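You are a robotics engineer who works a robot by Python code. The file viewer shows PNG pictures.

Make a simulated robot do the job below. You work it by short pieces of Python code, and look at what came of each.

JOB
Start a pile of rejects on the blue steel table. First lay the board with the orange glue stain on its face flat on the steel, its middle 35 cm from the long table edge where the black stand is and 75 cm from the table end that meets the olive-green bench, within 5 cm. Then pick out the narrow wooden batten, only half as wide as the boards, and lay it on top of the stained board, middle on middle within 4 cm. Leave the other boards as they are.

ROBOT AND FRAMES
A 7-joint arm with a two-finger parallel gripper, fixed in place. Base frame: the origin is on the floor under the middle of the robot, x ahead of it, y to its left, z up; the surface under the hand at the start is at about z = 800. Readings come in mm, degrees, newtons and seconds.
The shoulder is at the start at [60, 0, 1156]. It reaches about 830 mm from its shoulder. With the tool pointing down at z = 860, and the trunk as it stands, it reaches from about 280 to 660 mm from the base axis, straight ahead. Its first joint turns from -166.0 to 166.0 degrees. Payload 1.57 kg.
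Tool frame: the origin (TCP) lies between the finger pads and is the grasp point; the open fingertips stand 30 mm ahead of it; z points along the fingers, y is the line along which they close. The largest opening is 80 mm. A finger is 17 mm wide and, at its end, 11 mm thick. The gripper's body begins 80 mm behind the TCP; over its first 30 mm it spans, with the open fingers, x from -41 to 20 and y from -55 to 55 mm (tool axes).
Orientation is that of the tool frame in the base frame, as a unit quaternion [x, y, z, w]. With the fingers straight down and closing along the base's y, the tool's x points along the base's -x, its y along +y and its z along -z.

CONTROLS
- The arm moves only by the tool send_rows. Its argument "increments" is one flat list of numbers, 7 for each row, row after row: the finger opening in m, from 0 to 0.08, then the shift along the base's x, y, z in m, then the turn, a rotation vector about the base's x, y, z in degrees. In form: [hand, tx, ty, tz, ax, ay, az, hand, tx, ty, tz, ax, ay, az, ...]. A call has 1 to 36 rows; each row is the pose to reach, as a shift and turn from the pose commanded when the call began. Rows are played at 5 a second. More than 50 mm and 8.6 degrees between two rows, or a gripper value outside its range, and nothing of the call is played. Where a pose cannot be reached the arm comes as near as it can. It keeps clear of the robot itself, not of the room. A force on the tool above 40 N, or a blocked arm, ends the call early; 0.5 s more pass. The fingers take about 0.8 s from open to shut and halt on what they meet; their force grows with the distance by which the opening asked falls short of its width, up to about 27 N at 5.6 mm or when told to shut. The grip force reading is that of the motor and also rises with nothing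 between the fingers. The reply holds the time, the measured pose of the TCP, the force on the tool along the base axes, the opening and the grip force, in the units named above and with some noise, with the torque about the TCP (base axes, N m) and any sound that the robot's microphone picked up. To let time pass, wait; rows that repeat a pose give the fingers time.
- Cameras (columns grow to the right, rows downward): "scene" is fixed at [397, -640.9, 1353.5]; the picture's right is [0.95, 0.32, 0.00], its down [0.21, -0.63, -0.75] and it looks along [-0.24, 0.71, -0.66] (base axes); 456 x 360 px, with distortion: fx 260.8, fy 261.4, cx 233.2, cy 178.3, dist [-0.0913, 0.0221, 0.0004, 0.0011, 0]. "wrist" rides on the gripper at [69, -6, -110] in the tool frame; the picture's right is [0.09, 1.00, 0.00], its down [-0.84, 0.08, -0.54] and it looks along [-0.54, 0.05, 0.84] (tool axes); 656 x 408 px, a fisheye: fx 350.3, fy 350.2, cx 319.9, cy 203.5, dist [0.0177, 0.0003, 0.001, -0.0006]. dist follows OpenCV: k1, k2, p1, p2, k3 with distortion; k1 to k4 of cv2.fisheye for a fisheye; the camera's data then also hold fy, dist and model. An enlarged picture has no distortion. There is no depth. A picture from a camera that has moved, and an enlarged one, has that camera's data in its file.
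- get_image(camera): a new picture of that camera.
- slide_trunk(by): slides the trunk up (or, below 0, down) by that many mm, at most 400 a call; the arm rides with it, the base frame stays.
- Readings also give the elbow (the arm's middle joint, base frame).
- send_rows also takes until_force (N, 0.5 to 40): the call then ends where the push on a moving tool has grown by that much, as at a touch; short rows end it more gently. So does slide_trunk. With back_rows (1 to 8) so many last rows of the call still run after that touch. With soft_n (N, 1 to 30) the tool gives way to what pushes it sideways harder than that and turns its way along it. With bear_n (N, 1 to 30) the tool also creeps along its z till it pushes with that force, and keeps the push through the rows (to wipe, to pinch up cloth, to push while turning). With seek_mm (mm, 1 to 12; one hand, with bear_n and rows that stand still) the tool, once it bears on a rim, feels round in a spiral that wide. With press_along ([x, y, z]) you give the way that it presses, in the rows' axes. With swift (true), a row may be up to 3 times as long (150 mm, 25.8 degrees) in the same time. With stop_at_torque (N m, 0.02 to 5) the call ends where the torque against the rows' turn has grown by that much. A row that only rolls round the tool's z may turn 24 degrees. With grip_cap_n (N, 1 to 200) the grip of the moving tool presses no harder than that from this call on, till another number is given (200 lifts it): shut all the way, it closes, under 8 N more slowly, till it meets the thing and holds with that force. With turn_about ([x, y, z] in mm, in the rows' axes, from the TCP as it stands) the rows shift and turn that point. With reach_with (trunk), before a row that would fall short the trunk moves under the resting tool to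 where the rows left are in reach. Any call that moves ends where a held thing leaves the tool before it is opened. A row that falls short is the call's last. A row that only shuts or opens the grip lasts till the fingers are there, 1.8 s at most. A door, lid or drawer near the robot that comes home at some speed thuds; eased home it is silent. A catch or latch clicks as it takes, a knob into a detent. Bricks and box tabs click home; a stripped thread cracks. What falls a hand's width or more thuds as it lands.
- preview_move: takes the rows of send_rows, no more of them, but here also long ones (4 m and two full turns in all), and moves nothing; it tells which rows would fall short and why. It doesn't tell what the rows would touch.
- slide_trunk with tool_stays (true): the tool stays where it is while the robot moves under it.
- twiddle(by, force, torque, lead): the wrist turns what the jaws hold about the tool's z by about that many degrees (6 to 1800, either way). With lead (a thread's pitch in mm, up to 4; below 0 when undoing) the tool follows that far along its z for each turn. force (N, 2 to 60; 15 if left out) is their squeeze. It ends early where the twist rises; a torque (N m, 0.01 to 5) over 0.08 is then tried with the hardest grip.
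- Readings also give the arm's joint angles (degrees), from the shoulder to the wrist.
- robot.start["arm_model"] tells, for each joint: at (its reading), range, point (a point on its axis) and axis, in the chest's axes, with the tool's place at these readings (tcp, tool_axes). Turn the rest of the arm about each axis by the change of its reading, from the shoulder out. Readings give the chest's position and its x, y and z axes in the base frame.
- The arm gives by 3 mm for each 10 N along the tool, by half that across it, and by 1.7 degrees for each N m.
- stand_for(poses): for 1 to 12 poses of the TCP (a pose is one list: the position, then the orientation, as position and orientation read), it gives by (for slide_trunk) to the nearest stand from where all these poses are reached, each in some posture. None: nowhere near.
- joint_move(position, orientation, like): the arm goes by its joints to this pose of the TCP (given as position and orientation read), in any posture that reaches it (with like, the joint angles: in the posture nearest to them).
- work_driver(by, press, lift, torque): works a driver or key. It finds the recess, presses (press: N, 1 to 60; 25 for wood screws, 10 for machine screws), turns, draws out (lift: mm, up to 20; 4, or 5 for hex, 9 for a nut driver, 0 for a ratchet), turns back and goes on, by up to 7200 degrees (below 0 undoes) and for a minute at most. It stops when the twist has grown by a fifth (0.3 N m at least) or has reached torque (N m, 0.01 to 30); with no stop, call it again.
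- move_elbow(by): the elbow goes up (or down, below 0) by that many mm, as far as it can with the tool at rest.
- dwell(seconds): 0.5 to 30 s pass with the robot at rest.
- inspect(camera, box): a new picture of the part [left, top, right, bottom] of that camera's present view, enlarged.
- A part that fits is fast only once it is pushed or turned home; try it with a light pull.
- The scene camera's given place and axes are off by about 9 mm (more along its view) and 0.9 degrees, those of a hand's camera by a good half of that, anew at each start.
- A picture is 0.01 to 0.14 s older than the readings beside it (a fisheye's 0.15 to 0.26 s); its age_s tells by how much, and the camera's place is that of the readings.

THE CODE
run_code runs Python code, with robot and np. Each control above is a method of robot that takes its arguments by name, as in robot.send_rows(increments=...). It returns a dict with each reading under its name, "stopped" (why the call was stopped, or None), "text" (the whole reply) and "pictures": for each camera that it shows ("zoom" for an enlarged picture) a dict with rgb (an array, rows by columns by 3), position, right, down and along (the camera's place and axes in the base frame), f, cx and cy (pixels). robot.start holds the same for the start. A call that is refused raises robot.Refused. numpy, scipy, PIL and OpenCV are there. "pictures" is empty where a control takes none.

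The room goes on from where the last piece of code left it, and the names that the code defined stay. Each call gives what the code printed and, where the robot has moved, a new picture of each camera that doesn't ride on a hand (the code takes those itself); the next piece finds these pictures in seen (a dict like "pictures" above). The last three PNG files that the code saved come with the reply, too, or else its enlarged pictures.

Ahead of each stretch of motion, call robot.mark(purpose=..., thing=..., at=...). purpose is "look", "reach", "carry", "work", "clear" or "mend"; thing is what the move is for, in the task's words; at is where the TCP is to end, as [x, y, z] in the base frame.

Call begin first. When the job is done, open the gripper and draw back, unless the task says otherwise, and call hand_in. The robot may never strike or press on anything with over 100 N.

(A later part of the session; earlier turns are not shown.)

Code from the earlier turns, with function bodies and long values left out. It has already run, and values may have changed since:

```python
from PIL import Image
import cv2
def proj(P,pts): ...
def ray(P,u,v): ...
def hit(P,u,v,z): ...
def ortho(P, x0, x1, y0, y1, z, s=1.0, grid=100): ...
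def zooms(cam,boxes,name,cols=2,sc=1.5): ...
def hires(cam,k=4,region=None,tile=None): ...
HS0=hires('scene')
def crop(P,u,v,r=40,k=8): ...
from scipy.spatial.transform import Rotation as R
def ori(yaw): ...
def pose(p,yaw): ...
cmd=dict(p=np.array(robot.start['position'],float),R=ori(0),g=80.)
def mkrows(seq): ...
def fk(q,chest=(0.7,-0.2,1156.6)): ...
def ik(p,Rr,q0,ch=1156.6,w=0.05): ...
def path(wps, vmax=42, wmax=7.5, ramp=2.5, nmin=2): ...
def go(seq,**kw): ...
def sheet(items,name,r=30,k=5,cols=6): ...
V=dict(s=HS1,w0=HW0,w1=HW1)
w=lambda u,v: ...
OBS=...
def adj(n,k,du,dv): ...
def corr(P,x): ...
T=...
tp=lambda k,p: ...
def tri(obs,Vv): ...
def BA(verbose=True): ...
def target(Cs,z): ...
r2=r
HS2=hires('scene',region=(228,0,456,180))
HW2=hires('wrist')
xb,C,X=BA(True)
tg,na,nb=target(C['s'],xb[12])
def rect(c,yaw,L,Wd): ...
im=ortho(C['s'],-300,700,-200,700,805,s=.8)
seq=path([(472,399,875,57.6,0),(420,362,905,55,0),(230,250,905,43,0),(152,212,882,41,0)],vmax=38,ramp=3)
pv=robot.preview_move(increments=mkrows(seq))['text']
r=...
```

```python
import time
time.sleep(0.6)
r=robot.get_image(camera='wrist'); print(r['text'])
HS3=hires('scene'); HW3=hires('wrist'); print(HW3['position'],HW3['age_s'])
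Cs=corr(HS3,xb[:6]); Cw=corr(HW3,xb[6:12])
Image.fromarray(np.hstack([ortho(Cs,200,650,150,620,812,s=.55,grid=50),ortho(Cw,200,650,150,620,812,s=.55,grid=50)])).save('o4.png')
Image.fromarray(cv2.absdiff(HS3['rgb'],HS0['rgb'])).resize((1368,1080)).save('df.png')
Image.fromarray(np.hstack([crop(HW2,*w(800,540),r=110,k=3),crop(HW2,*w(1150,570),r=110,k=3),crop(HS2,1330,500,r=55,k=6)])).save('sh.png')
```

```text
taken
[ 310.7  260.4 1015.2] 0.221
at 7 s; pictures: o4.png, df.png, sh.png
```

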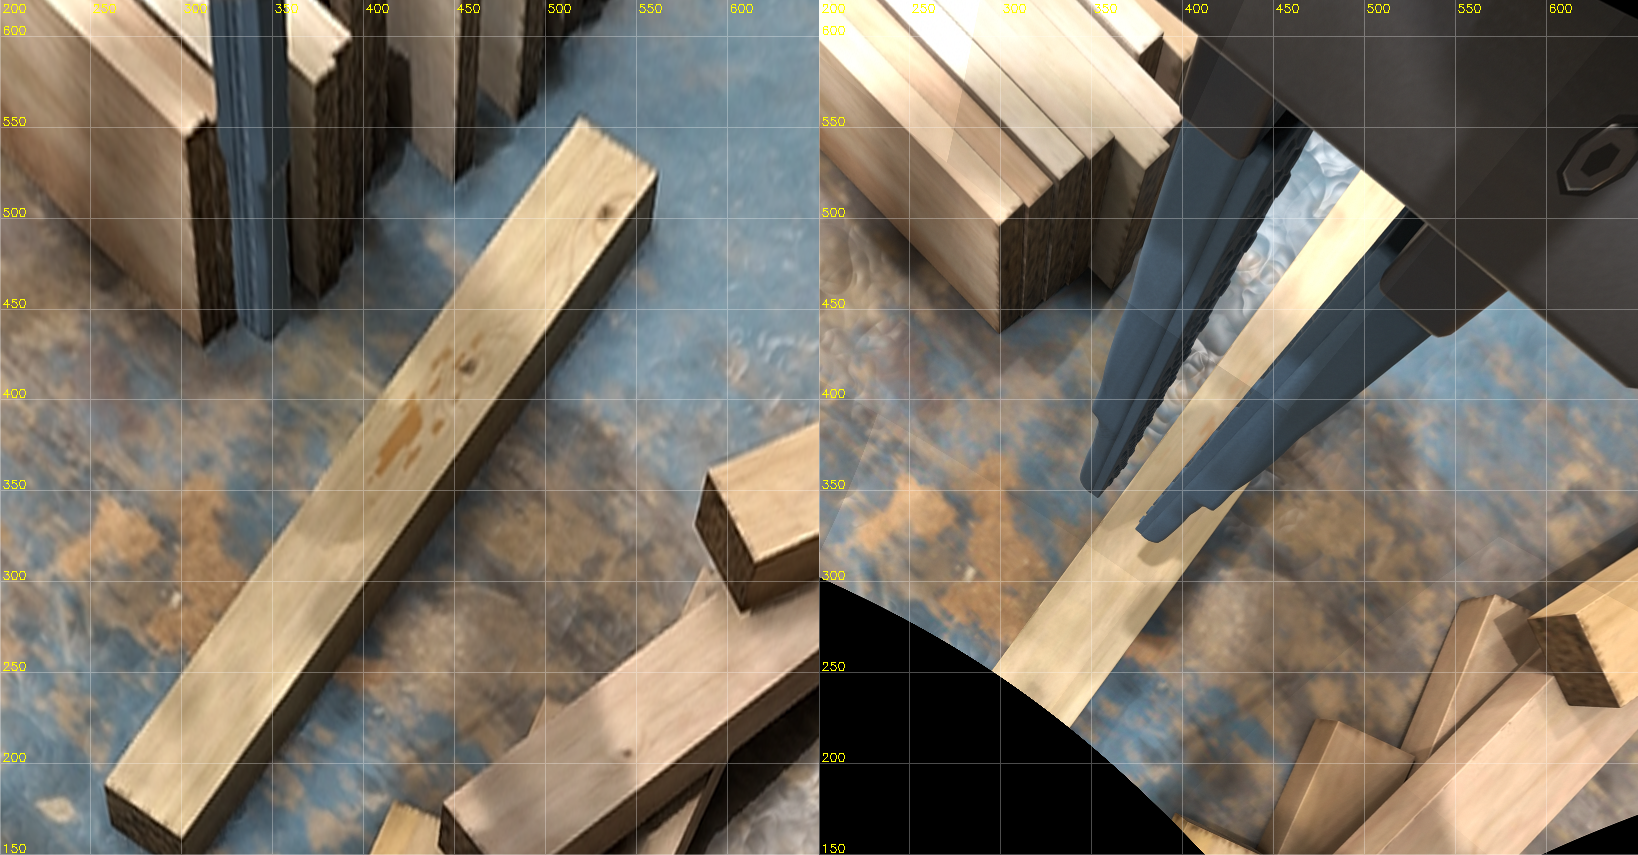

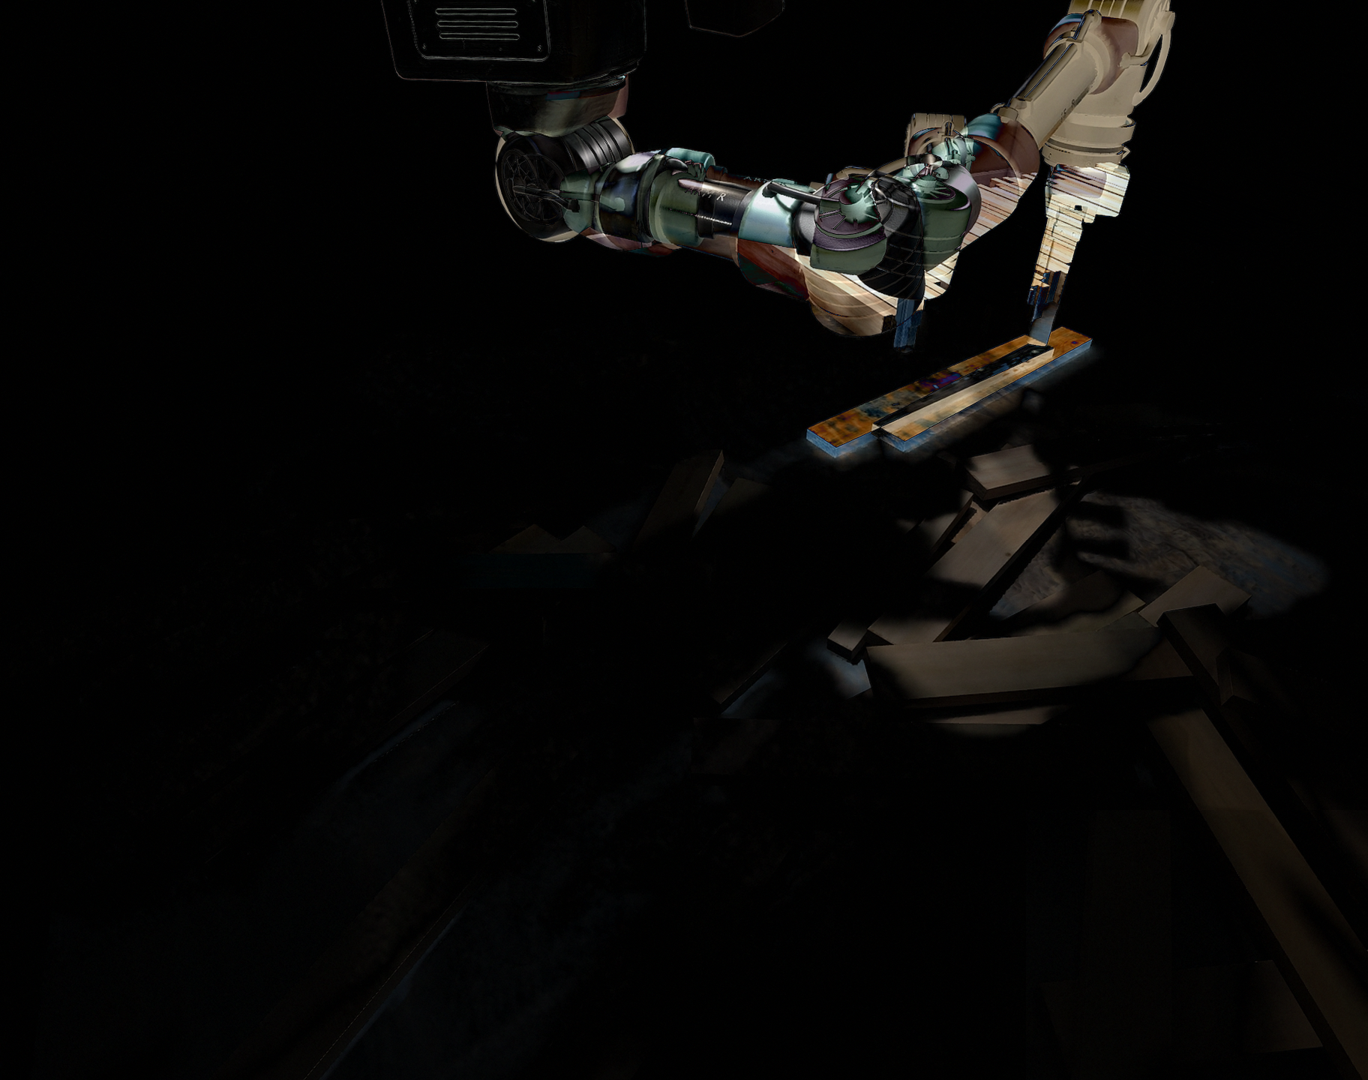

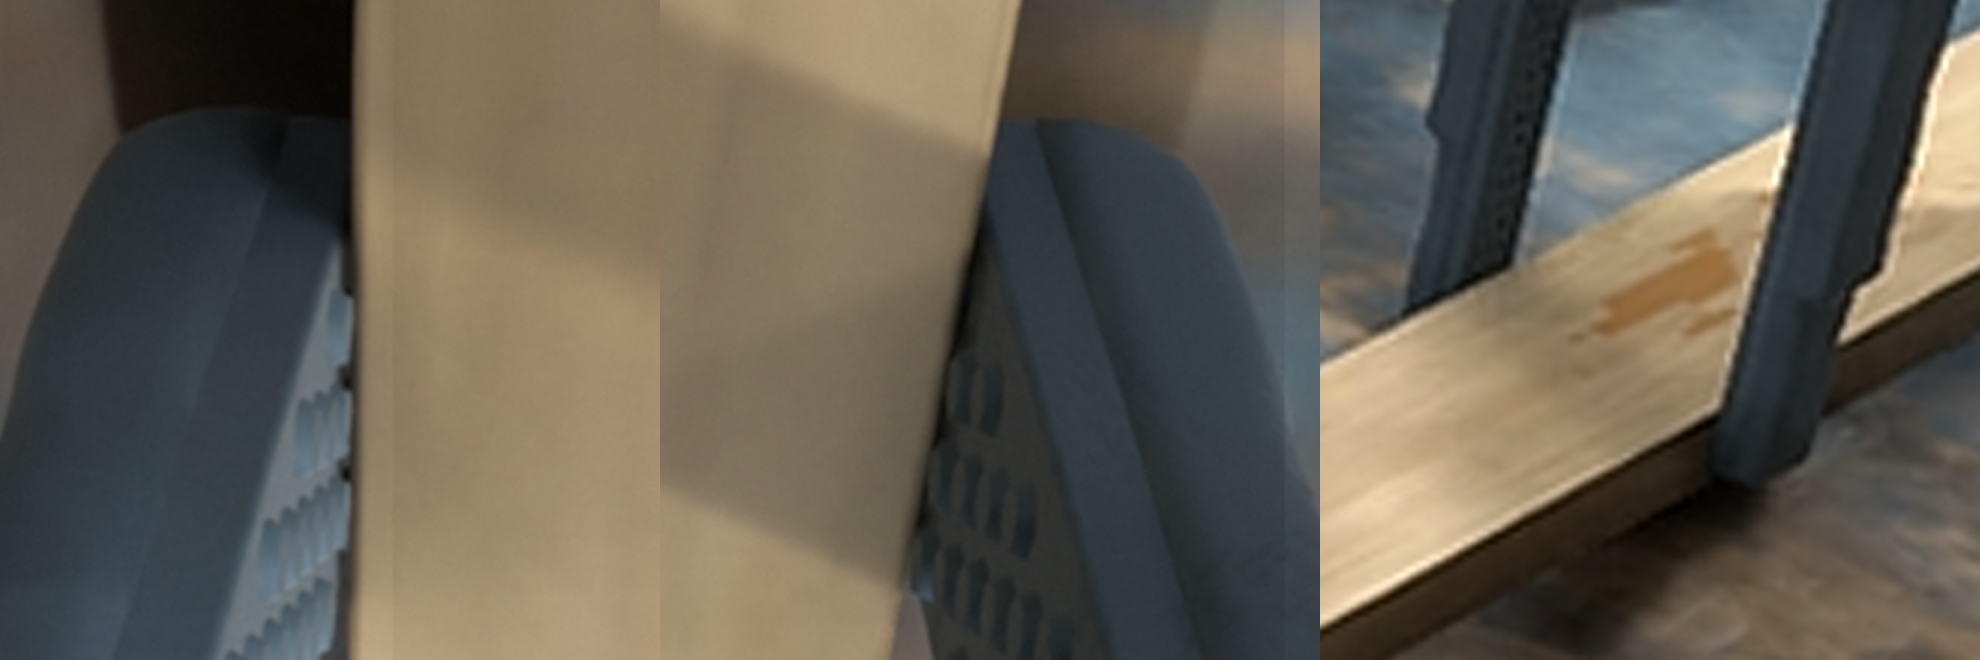

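```python
cmd['g']=80.
seq=path([(402,352,885,54.3,80),(409.5,357,858,54.7,80),(409.5,357,835,54.7,80)],vmax=22,ramp=2)
robot.mark(purpose='mend',thing='board with the orange glue stain',at=[409.5,357,829])
r=go(seq)
seq=[(np.array([409.5,357,835-1.25*i]),ori(54.7),80.) for i in range(1,10)]
r=go(seq,until_force=2.5)
```

```text
time: 9.3
position: [408.2, 355.9, 835.9]
orientation: [-0.46, 0.888, 0.0, 0.0]
contact_force: [-0.3, 0.2, 0.3]
moment: [0.01, 0.03, 0.03]
finger_gap: 80.1
grip_force: 0.2
joint angles: [-6.4, 78.7, -93.1, 77.0, 79.7, -84.5, 29.5]
elbow: [350.2, 64.0, 1092.0]
joints allow a turn about the tool's z of: [160.0, -200.0]
trunk travel left (down, up): [-530.0, 460.0]
chest position: [-0.2, -0.7, 1156.2]
chest axes: [[1.0, 0.0, 0.0], [0.0, 1.0, 0.0001], [0.0, -0.0001, 1.0]]
time: 11.0
position: [408.2, 355.8, 830.0]
orientation: [-0.46, 0.888, 0.0, 0.0]
contact_force: [0.1, -0.2, 0.6]
moment: [-0.01, 0.0, 0.0]
finger_gap: 80.1
grip_force: 0.0
joint angles: [-6.5, 78.1, -93.4, 76.7, 79.1, -84.1, 29.3]
elbow: [347.5, 64.5, 1094.6]
joints allow a turn about the tool's z of: [170.0, -200.0]
trunk travel left (down, up): [-531.0, 459.0]
chest position: [-0.2, -0.6, 1156.1]
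chest axes: [[1.0, 0.0, 0.0], [0.0, 1.0, 0.0], [0.0, 0.0, 1.0]]
stopped in row 6: the force on the tool changed by as much as was asked; the commanded pose now lies on the row's line, as far along as the tool got
at 11 s; pictures: scene
```

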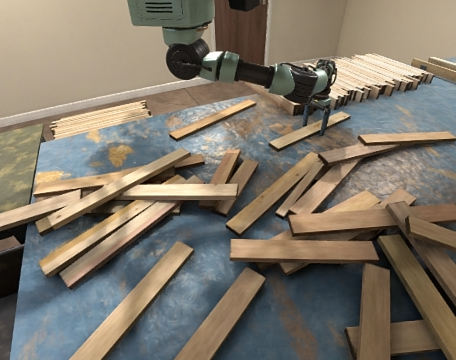

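```python
robot.mark(purpose='mend',thing='board with the orange glue stain',at=[408,356,830])
r=go([(cmd['p'].copy(),cmd['R'],0.)]*2); r4=r
HW4=hires('wrist')
robot.mark(purpose='carry',thing='board with the orange glue stain',at=[152,212,830])
seq=path([(407,355,852,54.7,0)],vmax=8,ramp=2)
r=go(seq); r5=r
HW5=hires('wrist'); HS5=hires('scene',region=(228,0,456,180))
Image.fromarray(np.vstack([HW4['rgb'][450:1050,700:1900],HW5['rgb'][450:1050,700:1900]])).save('hw1.png')
Image.fromarray(HS5['rgb'][250:720,1000:1600]).resize((1200,940),Image.BICUBIC).save('hs1.png')
```

```text
time: 11.9
position: [408.3, 355.8, 830.1]
orientation: [-0.46, 0.888, -0.001, 0.001]
contact_force: [-0.3, 0.9, -0.4]
mean force: [0.04, 0.05, 0.07]
moment: [0.02, 0.0, -0.03]
finger_gap: 52.5
grip_force: 27.3
joint angles: [-6.5, 78.1, -93.4, 76.7, 79.1, -84.1, 29.3]
elbow: [347.5, 64.5, 1094.6]
joints allow a turn about the tool's z of: [170.0, -200.0]
trunk travel left (down, up): [-531.0, 459.0]
chest position: [-0.2, -0.6, 1156.2]
chest axes: [[1.0, 0.0, 0.0], [0.0, 1.0, 0.0], [0.0, 0.0, 1.0]]
time: 13.4
position: [407.6, 357.0, 852.0]
orientation: [-0.461, 0.888, 0.0, 0.0]
contact_force: [0.5, 0.4, -1.7]
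moment: [0.01, 0.0, -0.04]
finger_gap: 52.5
grip_force: 27.1
joint angles: [-5.9, 79.7, -91.6, 78.5, 80.2, -86.4, 30.2]
elbow: [349.1, 63.2, 1101.4]
joints allow a turn about the tool's z of: [140.0, -200.0]
trunk travel left (down, up): [-531.0, 459.0]
chest position: [-0.1, -0.5, 1156.2]
chest axes: [[1.0, 0.0, -0.0002], [0.0, 1.0, -0.0001], [0.0002, 0.0001, 1.0]]
at 13 s; pictures: scene, hw1.png, hs1.png
```

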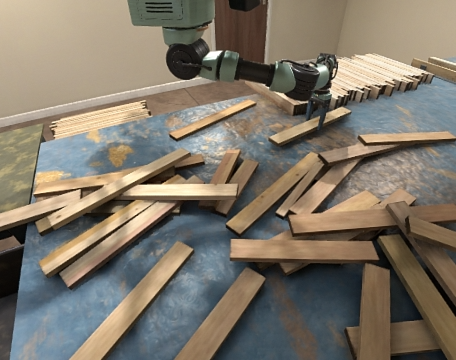

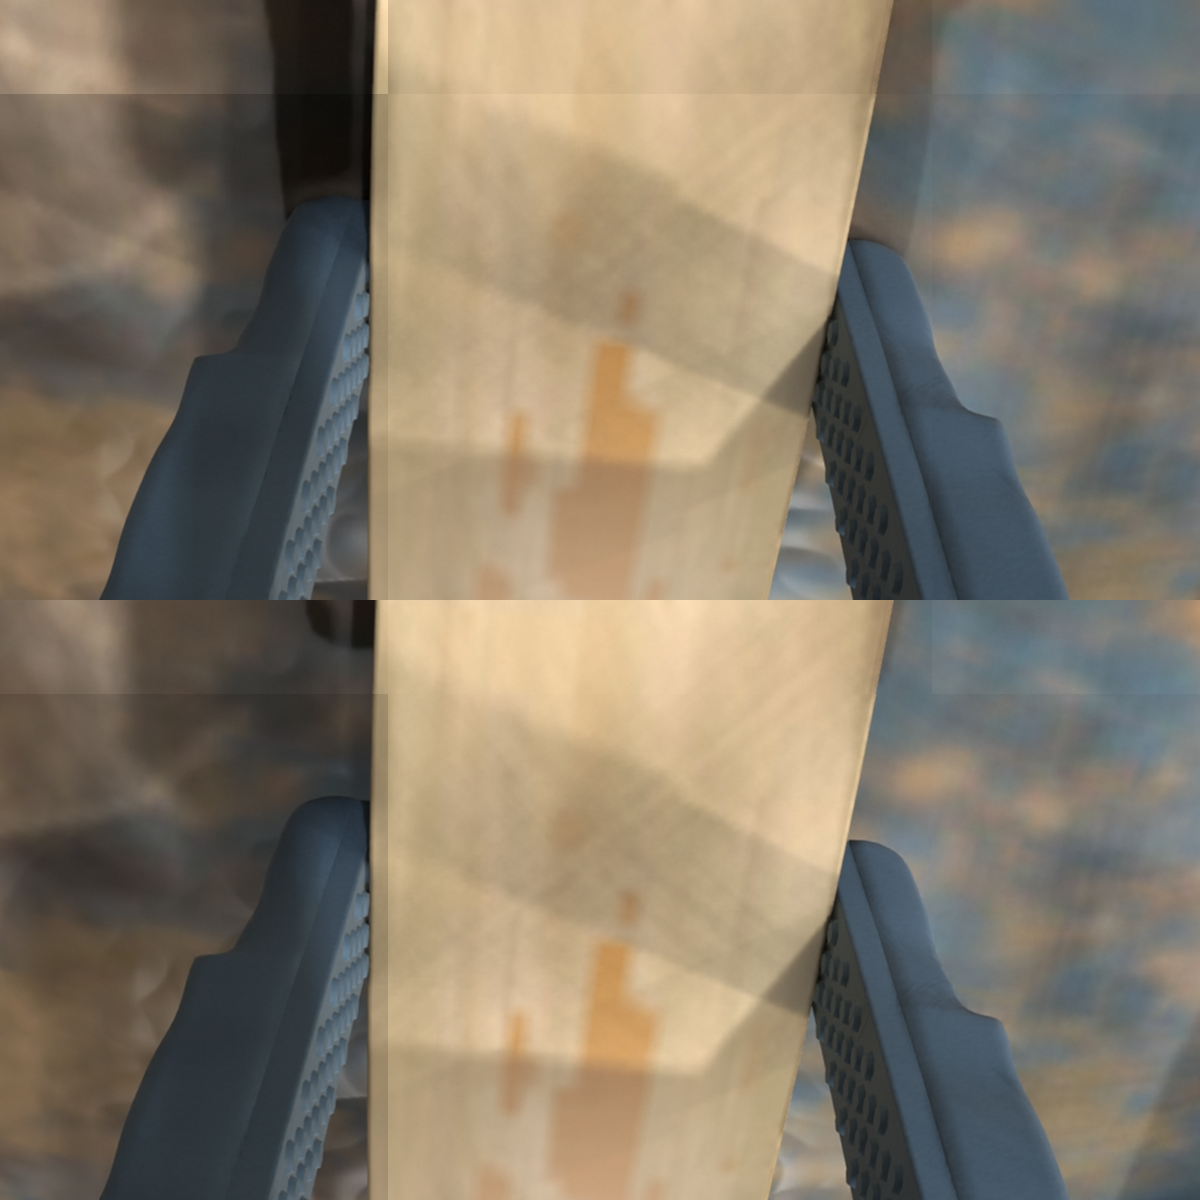

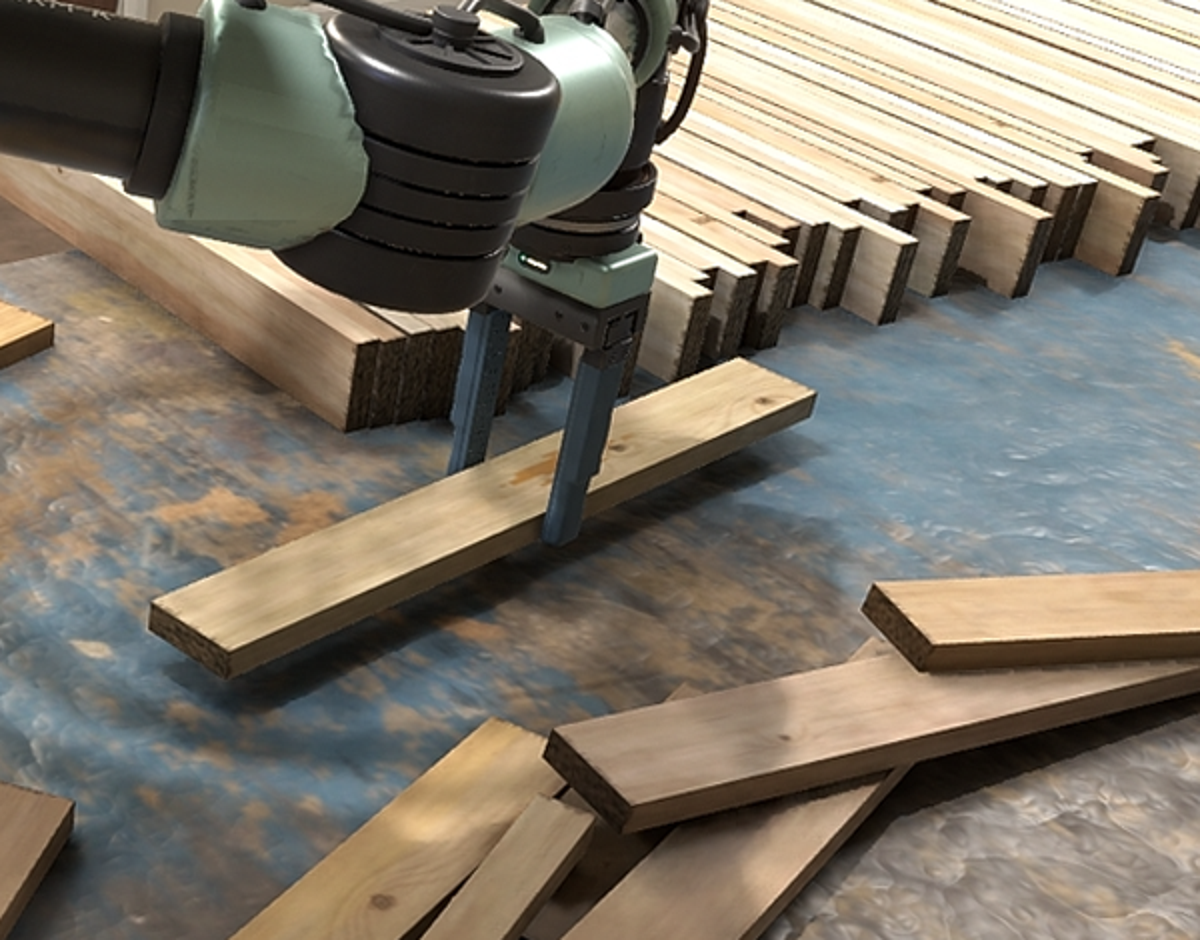

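```python
seq=path([(370,335,872,51.5,0),(260,277,876,43.5,0),(153,213,868,41,0)],vmax=24,ramp=4)
pv=robot.preview_move(increments=mkrows(seq))['text']; print(len(seq),pv)
if pv.startswith('every'):
    robot.mark(purpose='carry',thing='board with the orange glue stain',at=[153,213,830])
    r=go(seq); r6=r
    HS6=hires('scene'); HW6=hires('wrist')
    Image.fromarray(HS6['rgb'][250:850,550:1350]).resize((1600,1200),Image.BICUBIC).save('hs1.png')
    Image.fromarray(HW6['rgb']).resize((1968,1224),Image.LANCZOS).save('hw1.png')
```

```text
17 every row is in reach
time: 17.0
position: [152.9, 213.5, 867.6]
orientation: [-0.352, 0.936, -0.002, -0.001]
contact_force: [0.1, 0.2, -3.3]
moment: [-0.02, -0.02, -0.01]
finger_gap: 52.5
grip_force: 26.8
joint angles: [8.5, 75.4, -101.4, 144.1, 72.5, -95.4, 95.2]
elbow: [349.8, -12.1, 1074.6]
joints allow a turn about the tool's z of: [80.0, -270.0]
trunk travel left (down, up): [-531.0, 459.0]
chest position: [-0.1, -0.5, 1156.0]
chest axes: [[1.0, 0.0, -0.0001], [0.0, 1.0, -0.0001], [0.0001, 0.0001, 1.0]]
at 17 s; pictures: scene, hs1.png, hw1.png
```

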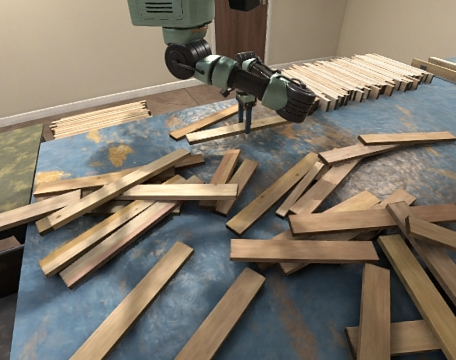

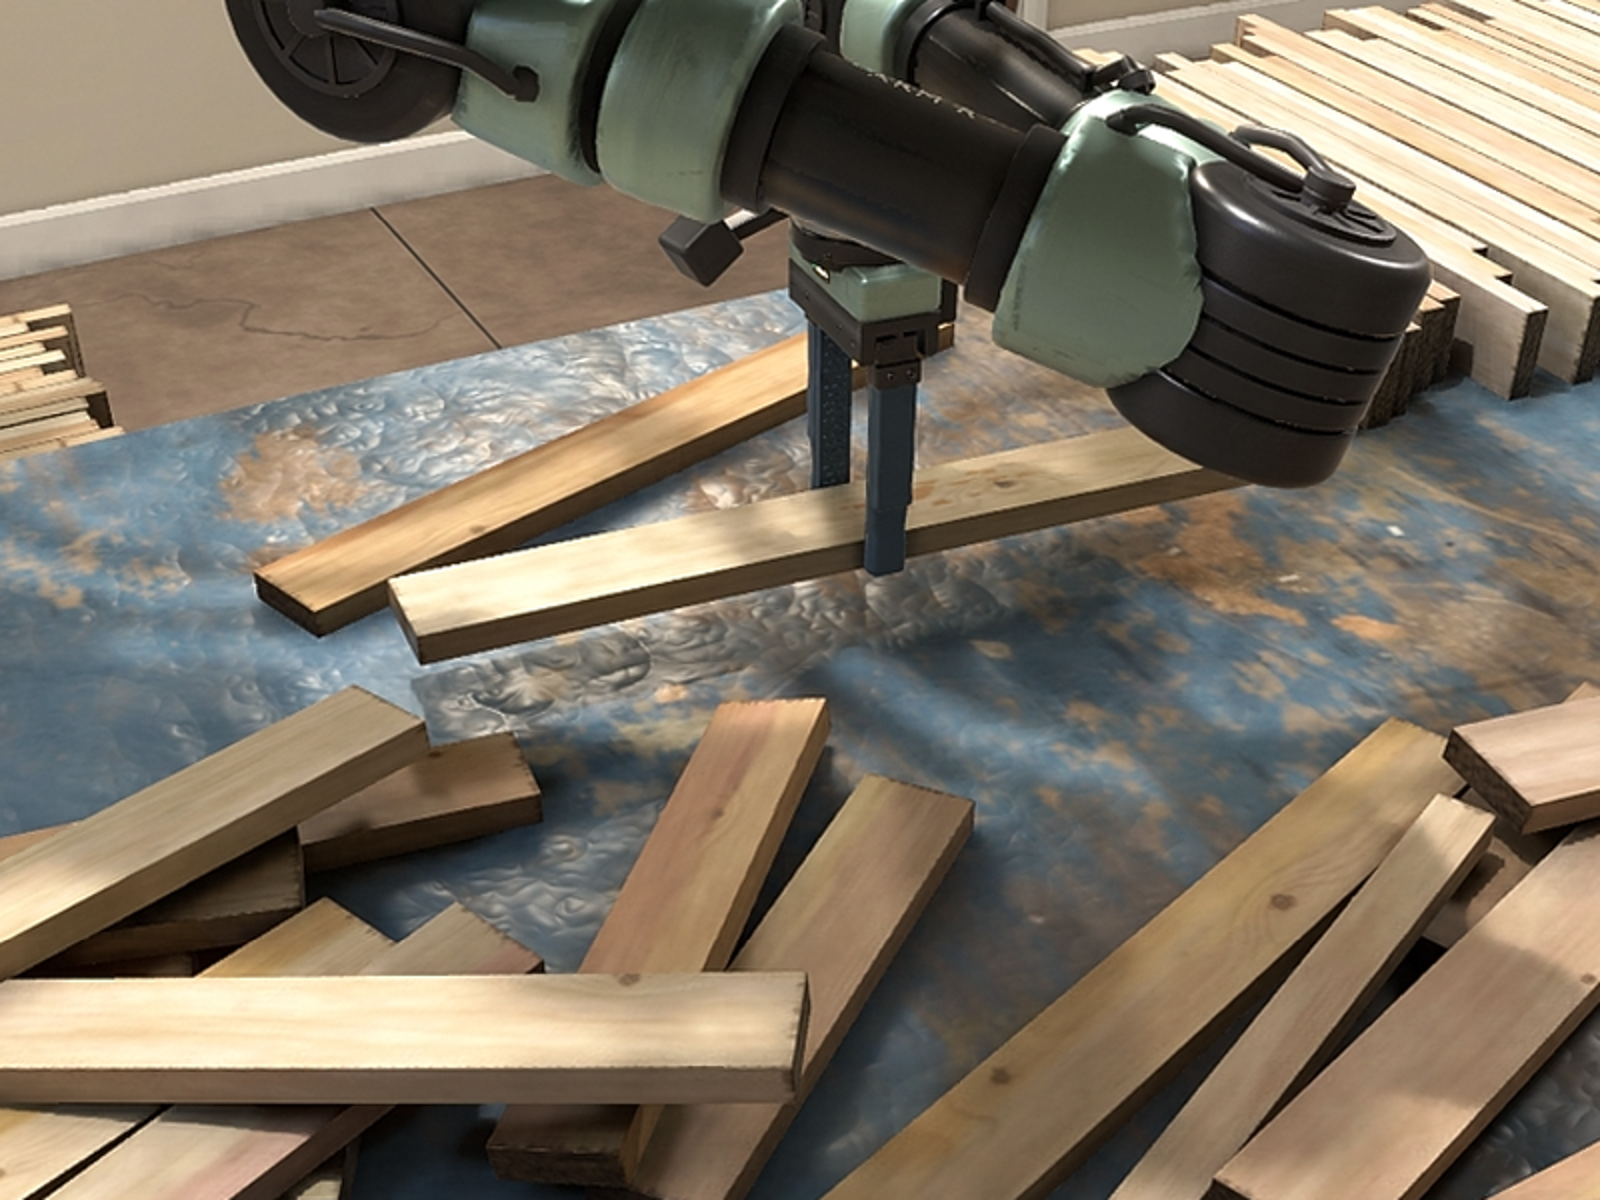

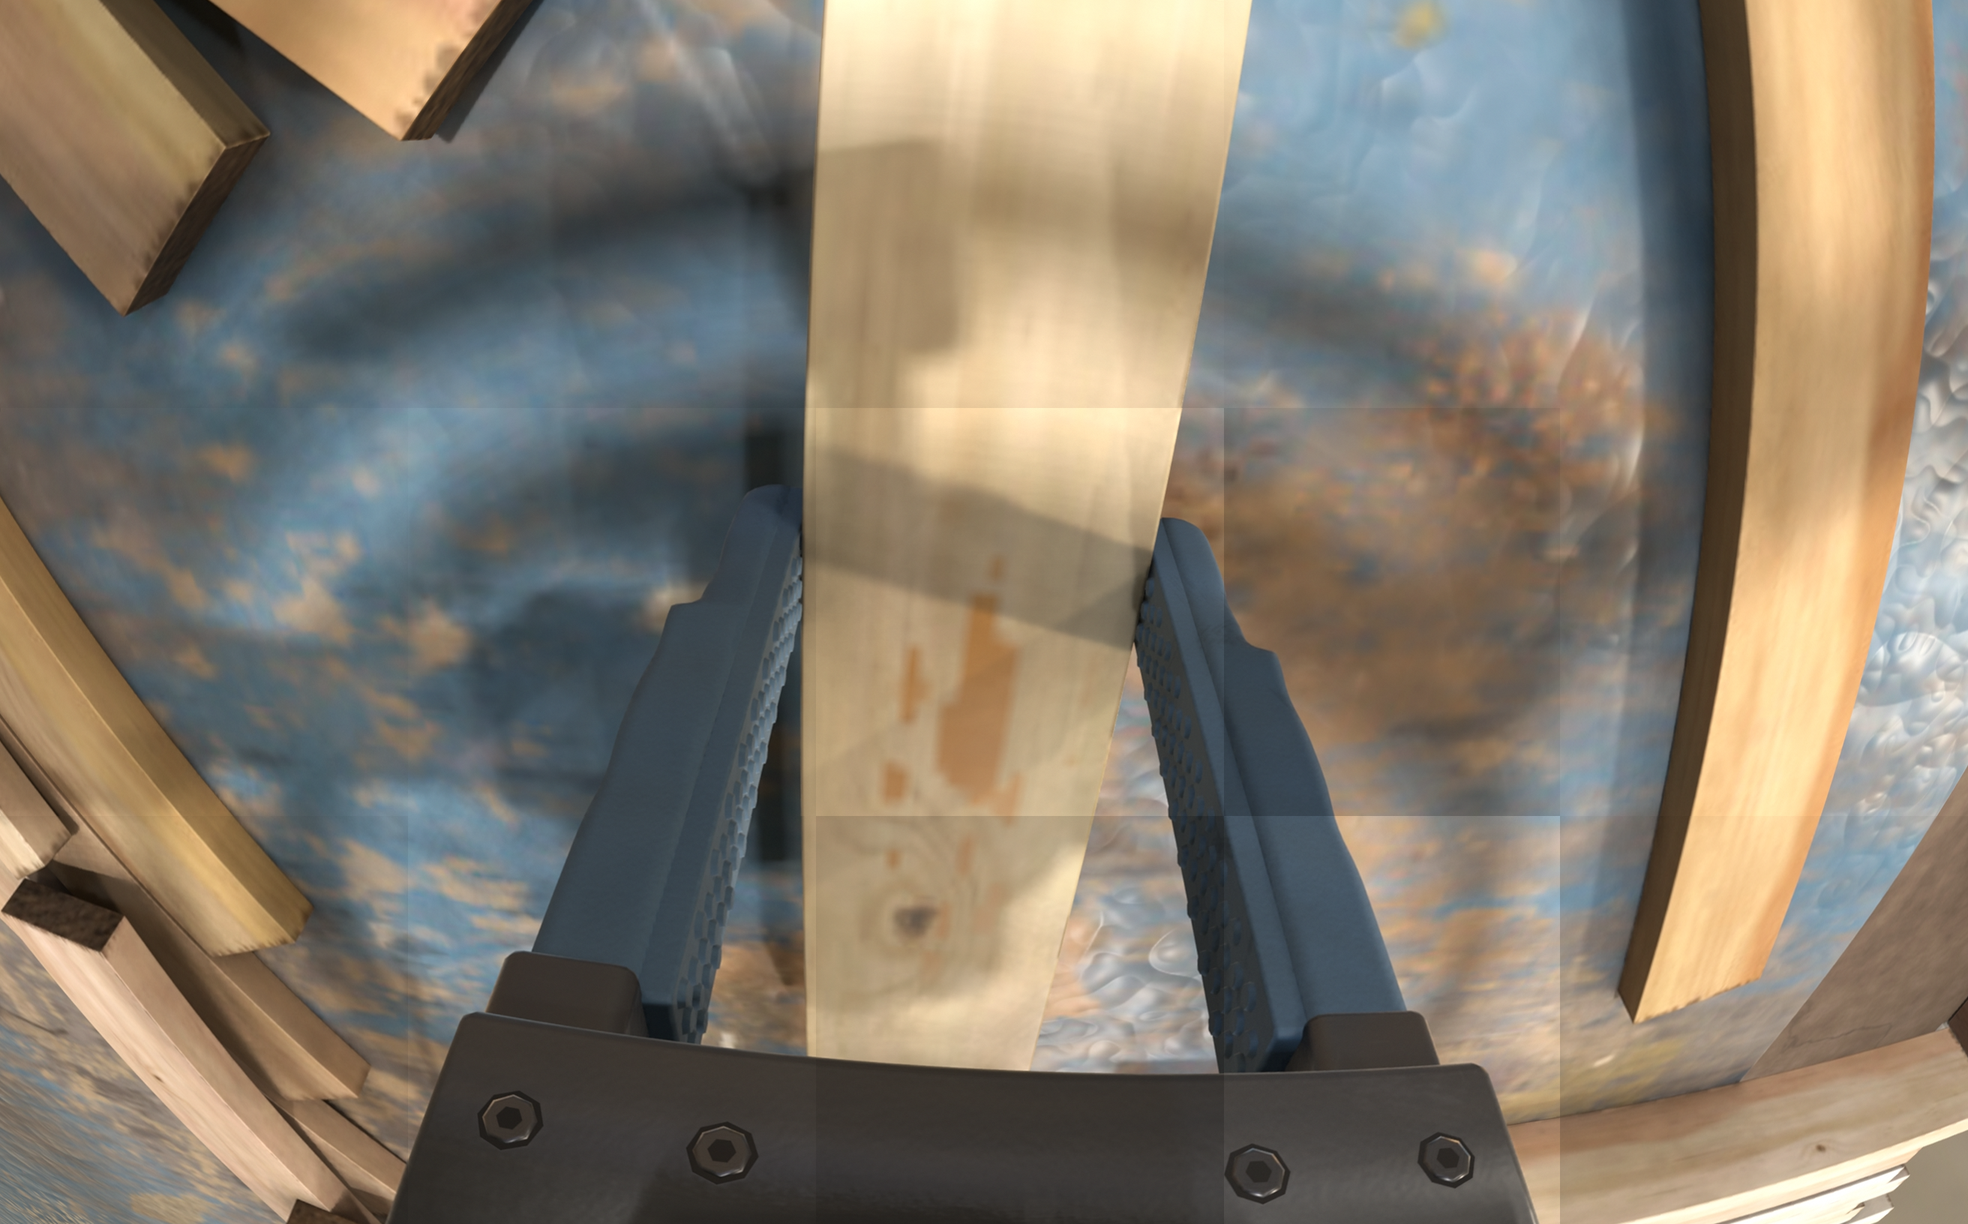

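```python
V['w6']=HW6; T['w6']=(np.array(r6['position']),R.from_quat(r6['orientation']))
sc=lambda u,v:(550+(u+.5)/2-.5,250+(v+.5)/2-.5)
OBS['b_l1']=dict(s=sc(954,322),w6=w(1637,1022))
OBS['b_l2']=dict(s=sc(889,296),w6=w(1762,979))
OBS['o_m1']=dict(s=sc(826,698),w6=w(403,139))
OBS['o_m2']=dict(s=sc(866,774),w6=w(226,148))
OBS['o_m3']=dict(s=sc(974,800),w6=w(125,315))
OBS['o_k']['w6']=w(159,1078); OBS['b_y']['w6']=w(296,941); OBS['o_c']['w6']=w(100,951)
OBS['o_kk']=dict(s=sc(962,170),w6=w(1821,1148))
sheet([(n+' '+k,V[k],OBS[n][k]) for n in OBS if 'w6' in OBS[n] for k in ['s','w6']],'sh.png',r=25,k=4,cols=8)
xb,C,X=BA(True)
tg,na,nb=target(C['s'],xb[12]); print(tg,na,nb,target(C['s'],800)[0])
e=np.array([hit(C['w6'],*w(*p),800) for p in [(1742,1078),(1850,935),(1962,775)]]); print(e,(np.array([153,213.5])-e[:,:2])@na)
print(hit(C['s'],*sc(390,578),852),hit(C['s'],*sc(418,638),852),rect(np.array([153,213.5]),41.2,450,52))
```

```text
[2.66, 0.78, -2.05, 0.49, -0.41, 0.16, 0.18, -6.98, -18.2, 0.02, -0.7, -0.29, 797.61, 14.0] 21.264818880961656
sd [2.43 2.27 2.94 0.12 0.12 0.15 1.07 1.13 1.73 0.17 0.15 0.15 1.81 0.86]
b_fl [574.7 608.6 811.5] {'s': [-0.4, -0.3], 'w0': [1.1, -1.3], 'w1': [-1.7, 0.4]}
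b_fr [618.7 579.4 811.5] {'s': [0.4, -0.6], 'w0': [1.1, -1.1], 'w1': [-0.8, -0.5]}
b_k1 [520.4 465.5 811.7] {'s': [0.5, 0.1], 'w0': [-1.1, 2.3], 'w1': [1.8, -0.7]}
b_k2 [591.1 554.6 811.8] {'s': [0.6, 0.7], 'w0': [-0.8, 0.3], 'w1': [1.3, 0.0]}
t_white [401.4 375.6 797.5] {'s': [0.5, 0.1], 'w0': [0.4, 0.6], 'w1': [0.3, 0.0], 'w2': [0.2, -0.3]}
t_stack [309.  457.7 798. ] {'s': [-0.6, 1.0], 'w1': [0.3, 0.4], 'w2': [-0.5, 0.1]}
o_a [575.2 288.9 850.7] {'s': [-0.2, 0.3], 'w0': [0.5, -0.5], 'w1': [-0.5, 0.2]}
o_b [600.6 246.2 847.9] {'s': [-0.3, 0.1], 'w1': [-0.2, 0.2]}
o_c [440.9 125.4 845.6] {'s': [-0.1, -0.1], 'w0': [-0.7, 0.0], 'w6': [0.6, 0.3]}
o_d [476.4  86.2 843.4] {'s': [-0.3, 0.0], 'w0': [-0.0, 0.5]}
o_k [538.2 164.2 837.3] {'s': [-0.2, 0.6], 'w0': [0.5, -0.1], 'w6': [-0.5, 0.9]}
o_k2 [505.5   7.8 824.3] {'s': [0.2, -0.0], 'w0': [-0.0, -0.3]}
n_fl [439.9  94.9 833.4] {'s': [-0.2, -0.0], 'w0': [-0.0, 0.3]}
n_fr [464.2  86.2 834.3] {'s': [1.0, 0.0], 'w0': [0.0, -1.5]}
b_y [417.6 177.9 811.4] {'s': [-0.2, -1.0], 'w0': [-0.9, 0.5], 'w6': [0.2, -0.2]}
o_e [705.2  69.  811.8] {'s': [-0.6, 0.3], 'w0': [0.1, 1.7]}
o_f [749.2  35.9 812.2] {'s': [0.3, -0.2], 'w0': [-0.1, -0.9]}
o_g [ 593.5 -199.3  845.6] {'s': [0.0, -0.0], 'w0': [-0.0, -0.0]}
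o_i [963.3 519.1 814.6] {'s': [0.0, -0.1], 'w1': [-0.0, 0.1], 'w2': [0.1, -0.3]}
o_j [584.5 306.8 815.6] {'w1': [-0.1, -0.2], 'w2': [0.1, 0.1]}
b_l1 [121.2 516.6 811.5] {'s': [-0.7, 0.2], 'w6': [-0.2, 0.9]}
b_l2 [ 74.  541.8 811.6] {'s': [0.1, -0.3], 'w6': [-0.2, -0.4]}
o_m1 [173.   96.3 822.5] {'s': [-0.3, 0.1], 'w6': [-0.1, 0.2]}
o_m2 [203.7  61.1 812.7] {'s': [1.1, -0.3], 'w6': [0.1, -0.8]}
o_m3 [252.1  56.4 813.1] {'s': [-0.1, 0.1], 'w6': [-0.0, 0.2]}
o_kk [ 79.3 694.9 837.2] {'s': [-0.1, -0.2], 'w6': [-0.3, -0.2]}
[140.17908175 207.6457325 ] [ 0.70389614 -0.71030291] [0.71048308 0.70371428] [144.64775993 205.19254115]
[[ 98.10089126 651.39204209 800.        ]
 [ 32.32183576 581.18093768 800.        ]
 [-28.28815456 527.34272318 800.        ]] [349.67926071 346.10973283 350.53143118]
[-34.53300969  86.09900217 852.        ] [3.98415934e-01 4.42183300e+01 8.52000000e+02] [[305.16742854 381.26791616]
 [339.41928046 342.1423409 ]
 [  0.83257146  45.73208384]
 [-33.41928046  84.8576591 ]]
at 17 s; pictures: sh.png
```

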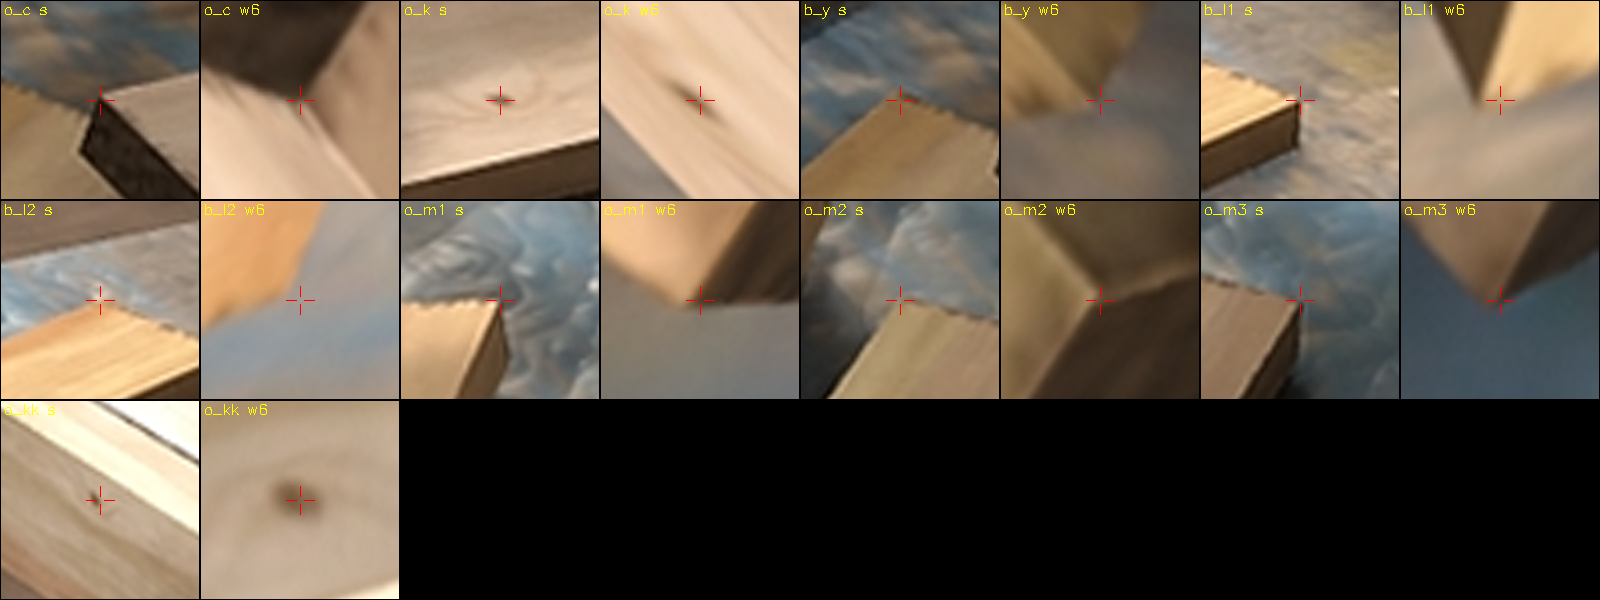

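```python
robot.mark(purpose='carry',thing='board with the orange glue stain',at=[152,212,830])
r=go(path([(152,212,835,41,0)],vmax=12,ramp=2))
seq=[(np.array([152,212,835-1.5*i]),ori(41),0.) for i in range(1,7)]
r=go(seq,until_force=3); r7=r
HS7=hires('scene',region=(114,90,342,270))
Image.fromarray(HS7['rgb'][360:900,550:1350]).resize((1600,1080),Image.BICUBIC).save('hs1.png')
Image.fromarray(np.hstack([ortho(C['s'],300,560,-200,150,822,s=.35,grid=50),ortho(C['w0'],300,560,-200,150,822,s=.35,grid=50)])).save('o4.png')
```

```text
time: 18.3
position: [152.7, 213.6, 835.8]
orientation: [-0.352, 0.936, -0.002, -0.001]
contact_force: [-0.9, 0.6, -2.0]
moment: [0.01, -0.01, 0.03]
finger_gap: 52.5
grip_force: 27.1
joint angles: [9.4, 73.3, -108.4, 142.1, 65.7, -92.5, 93.8]
elbow: [348.3, -17.5, 1060.4]
joints allow a turn about the tool's z of: [90.0, -280.0]
trunk travel left (down, up): [-531.0, 459.0]
chest position: [-0.2, -0.5, 1156.0]
chest axes: [[1.0, 0.0, 0.0], [0.0, 1.0, -0.0001], [0.0, 0.0001, 1.0]]
time: 20.0
position: [152.2, 213.0, 830.5]
orientation: [-0.352, 0.936, -0.002, -0.001]
contact_force: [-0.5, 0.6, -2.6]
moment: [0.07, -0.08, -0.03]
finger_gap: 52.5
grip_force: 26.9
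joint angles: [9.5, 73.0, -109.3, 141.8, 64.7, -92.1, 93.5]
elbow: [346.7, -20.8, 1058.3]
joints allow a turn about the tool's z of: [90.0, -280.0]
trunk travel left (down, up): [-531.0, 459.0]
chest position: [-0.2, -0.6, 1156.0]
chest axes: [[1.0, 0.0, 0.0], [0.0, 1.0, -0.0001], [0.0, 0.0001, 1.0]]
stopped in row 6: the force on the tool changed by as much as was asked; the commanded pose now lies on the row's line, as far along as the tool got
at 20 s; pictures: scene, hs1.png, o4.png
```

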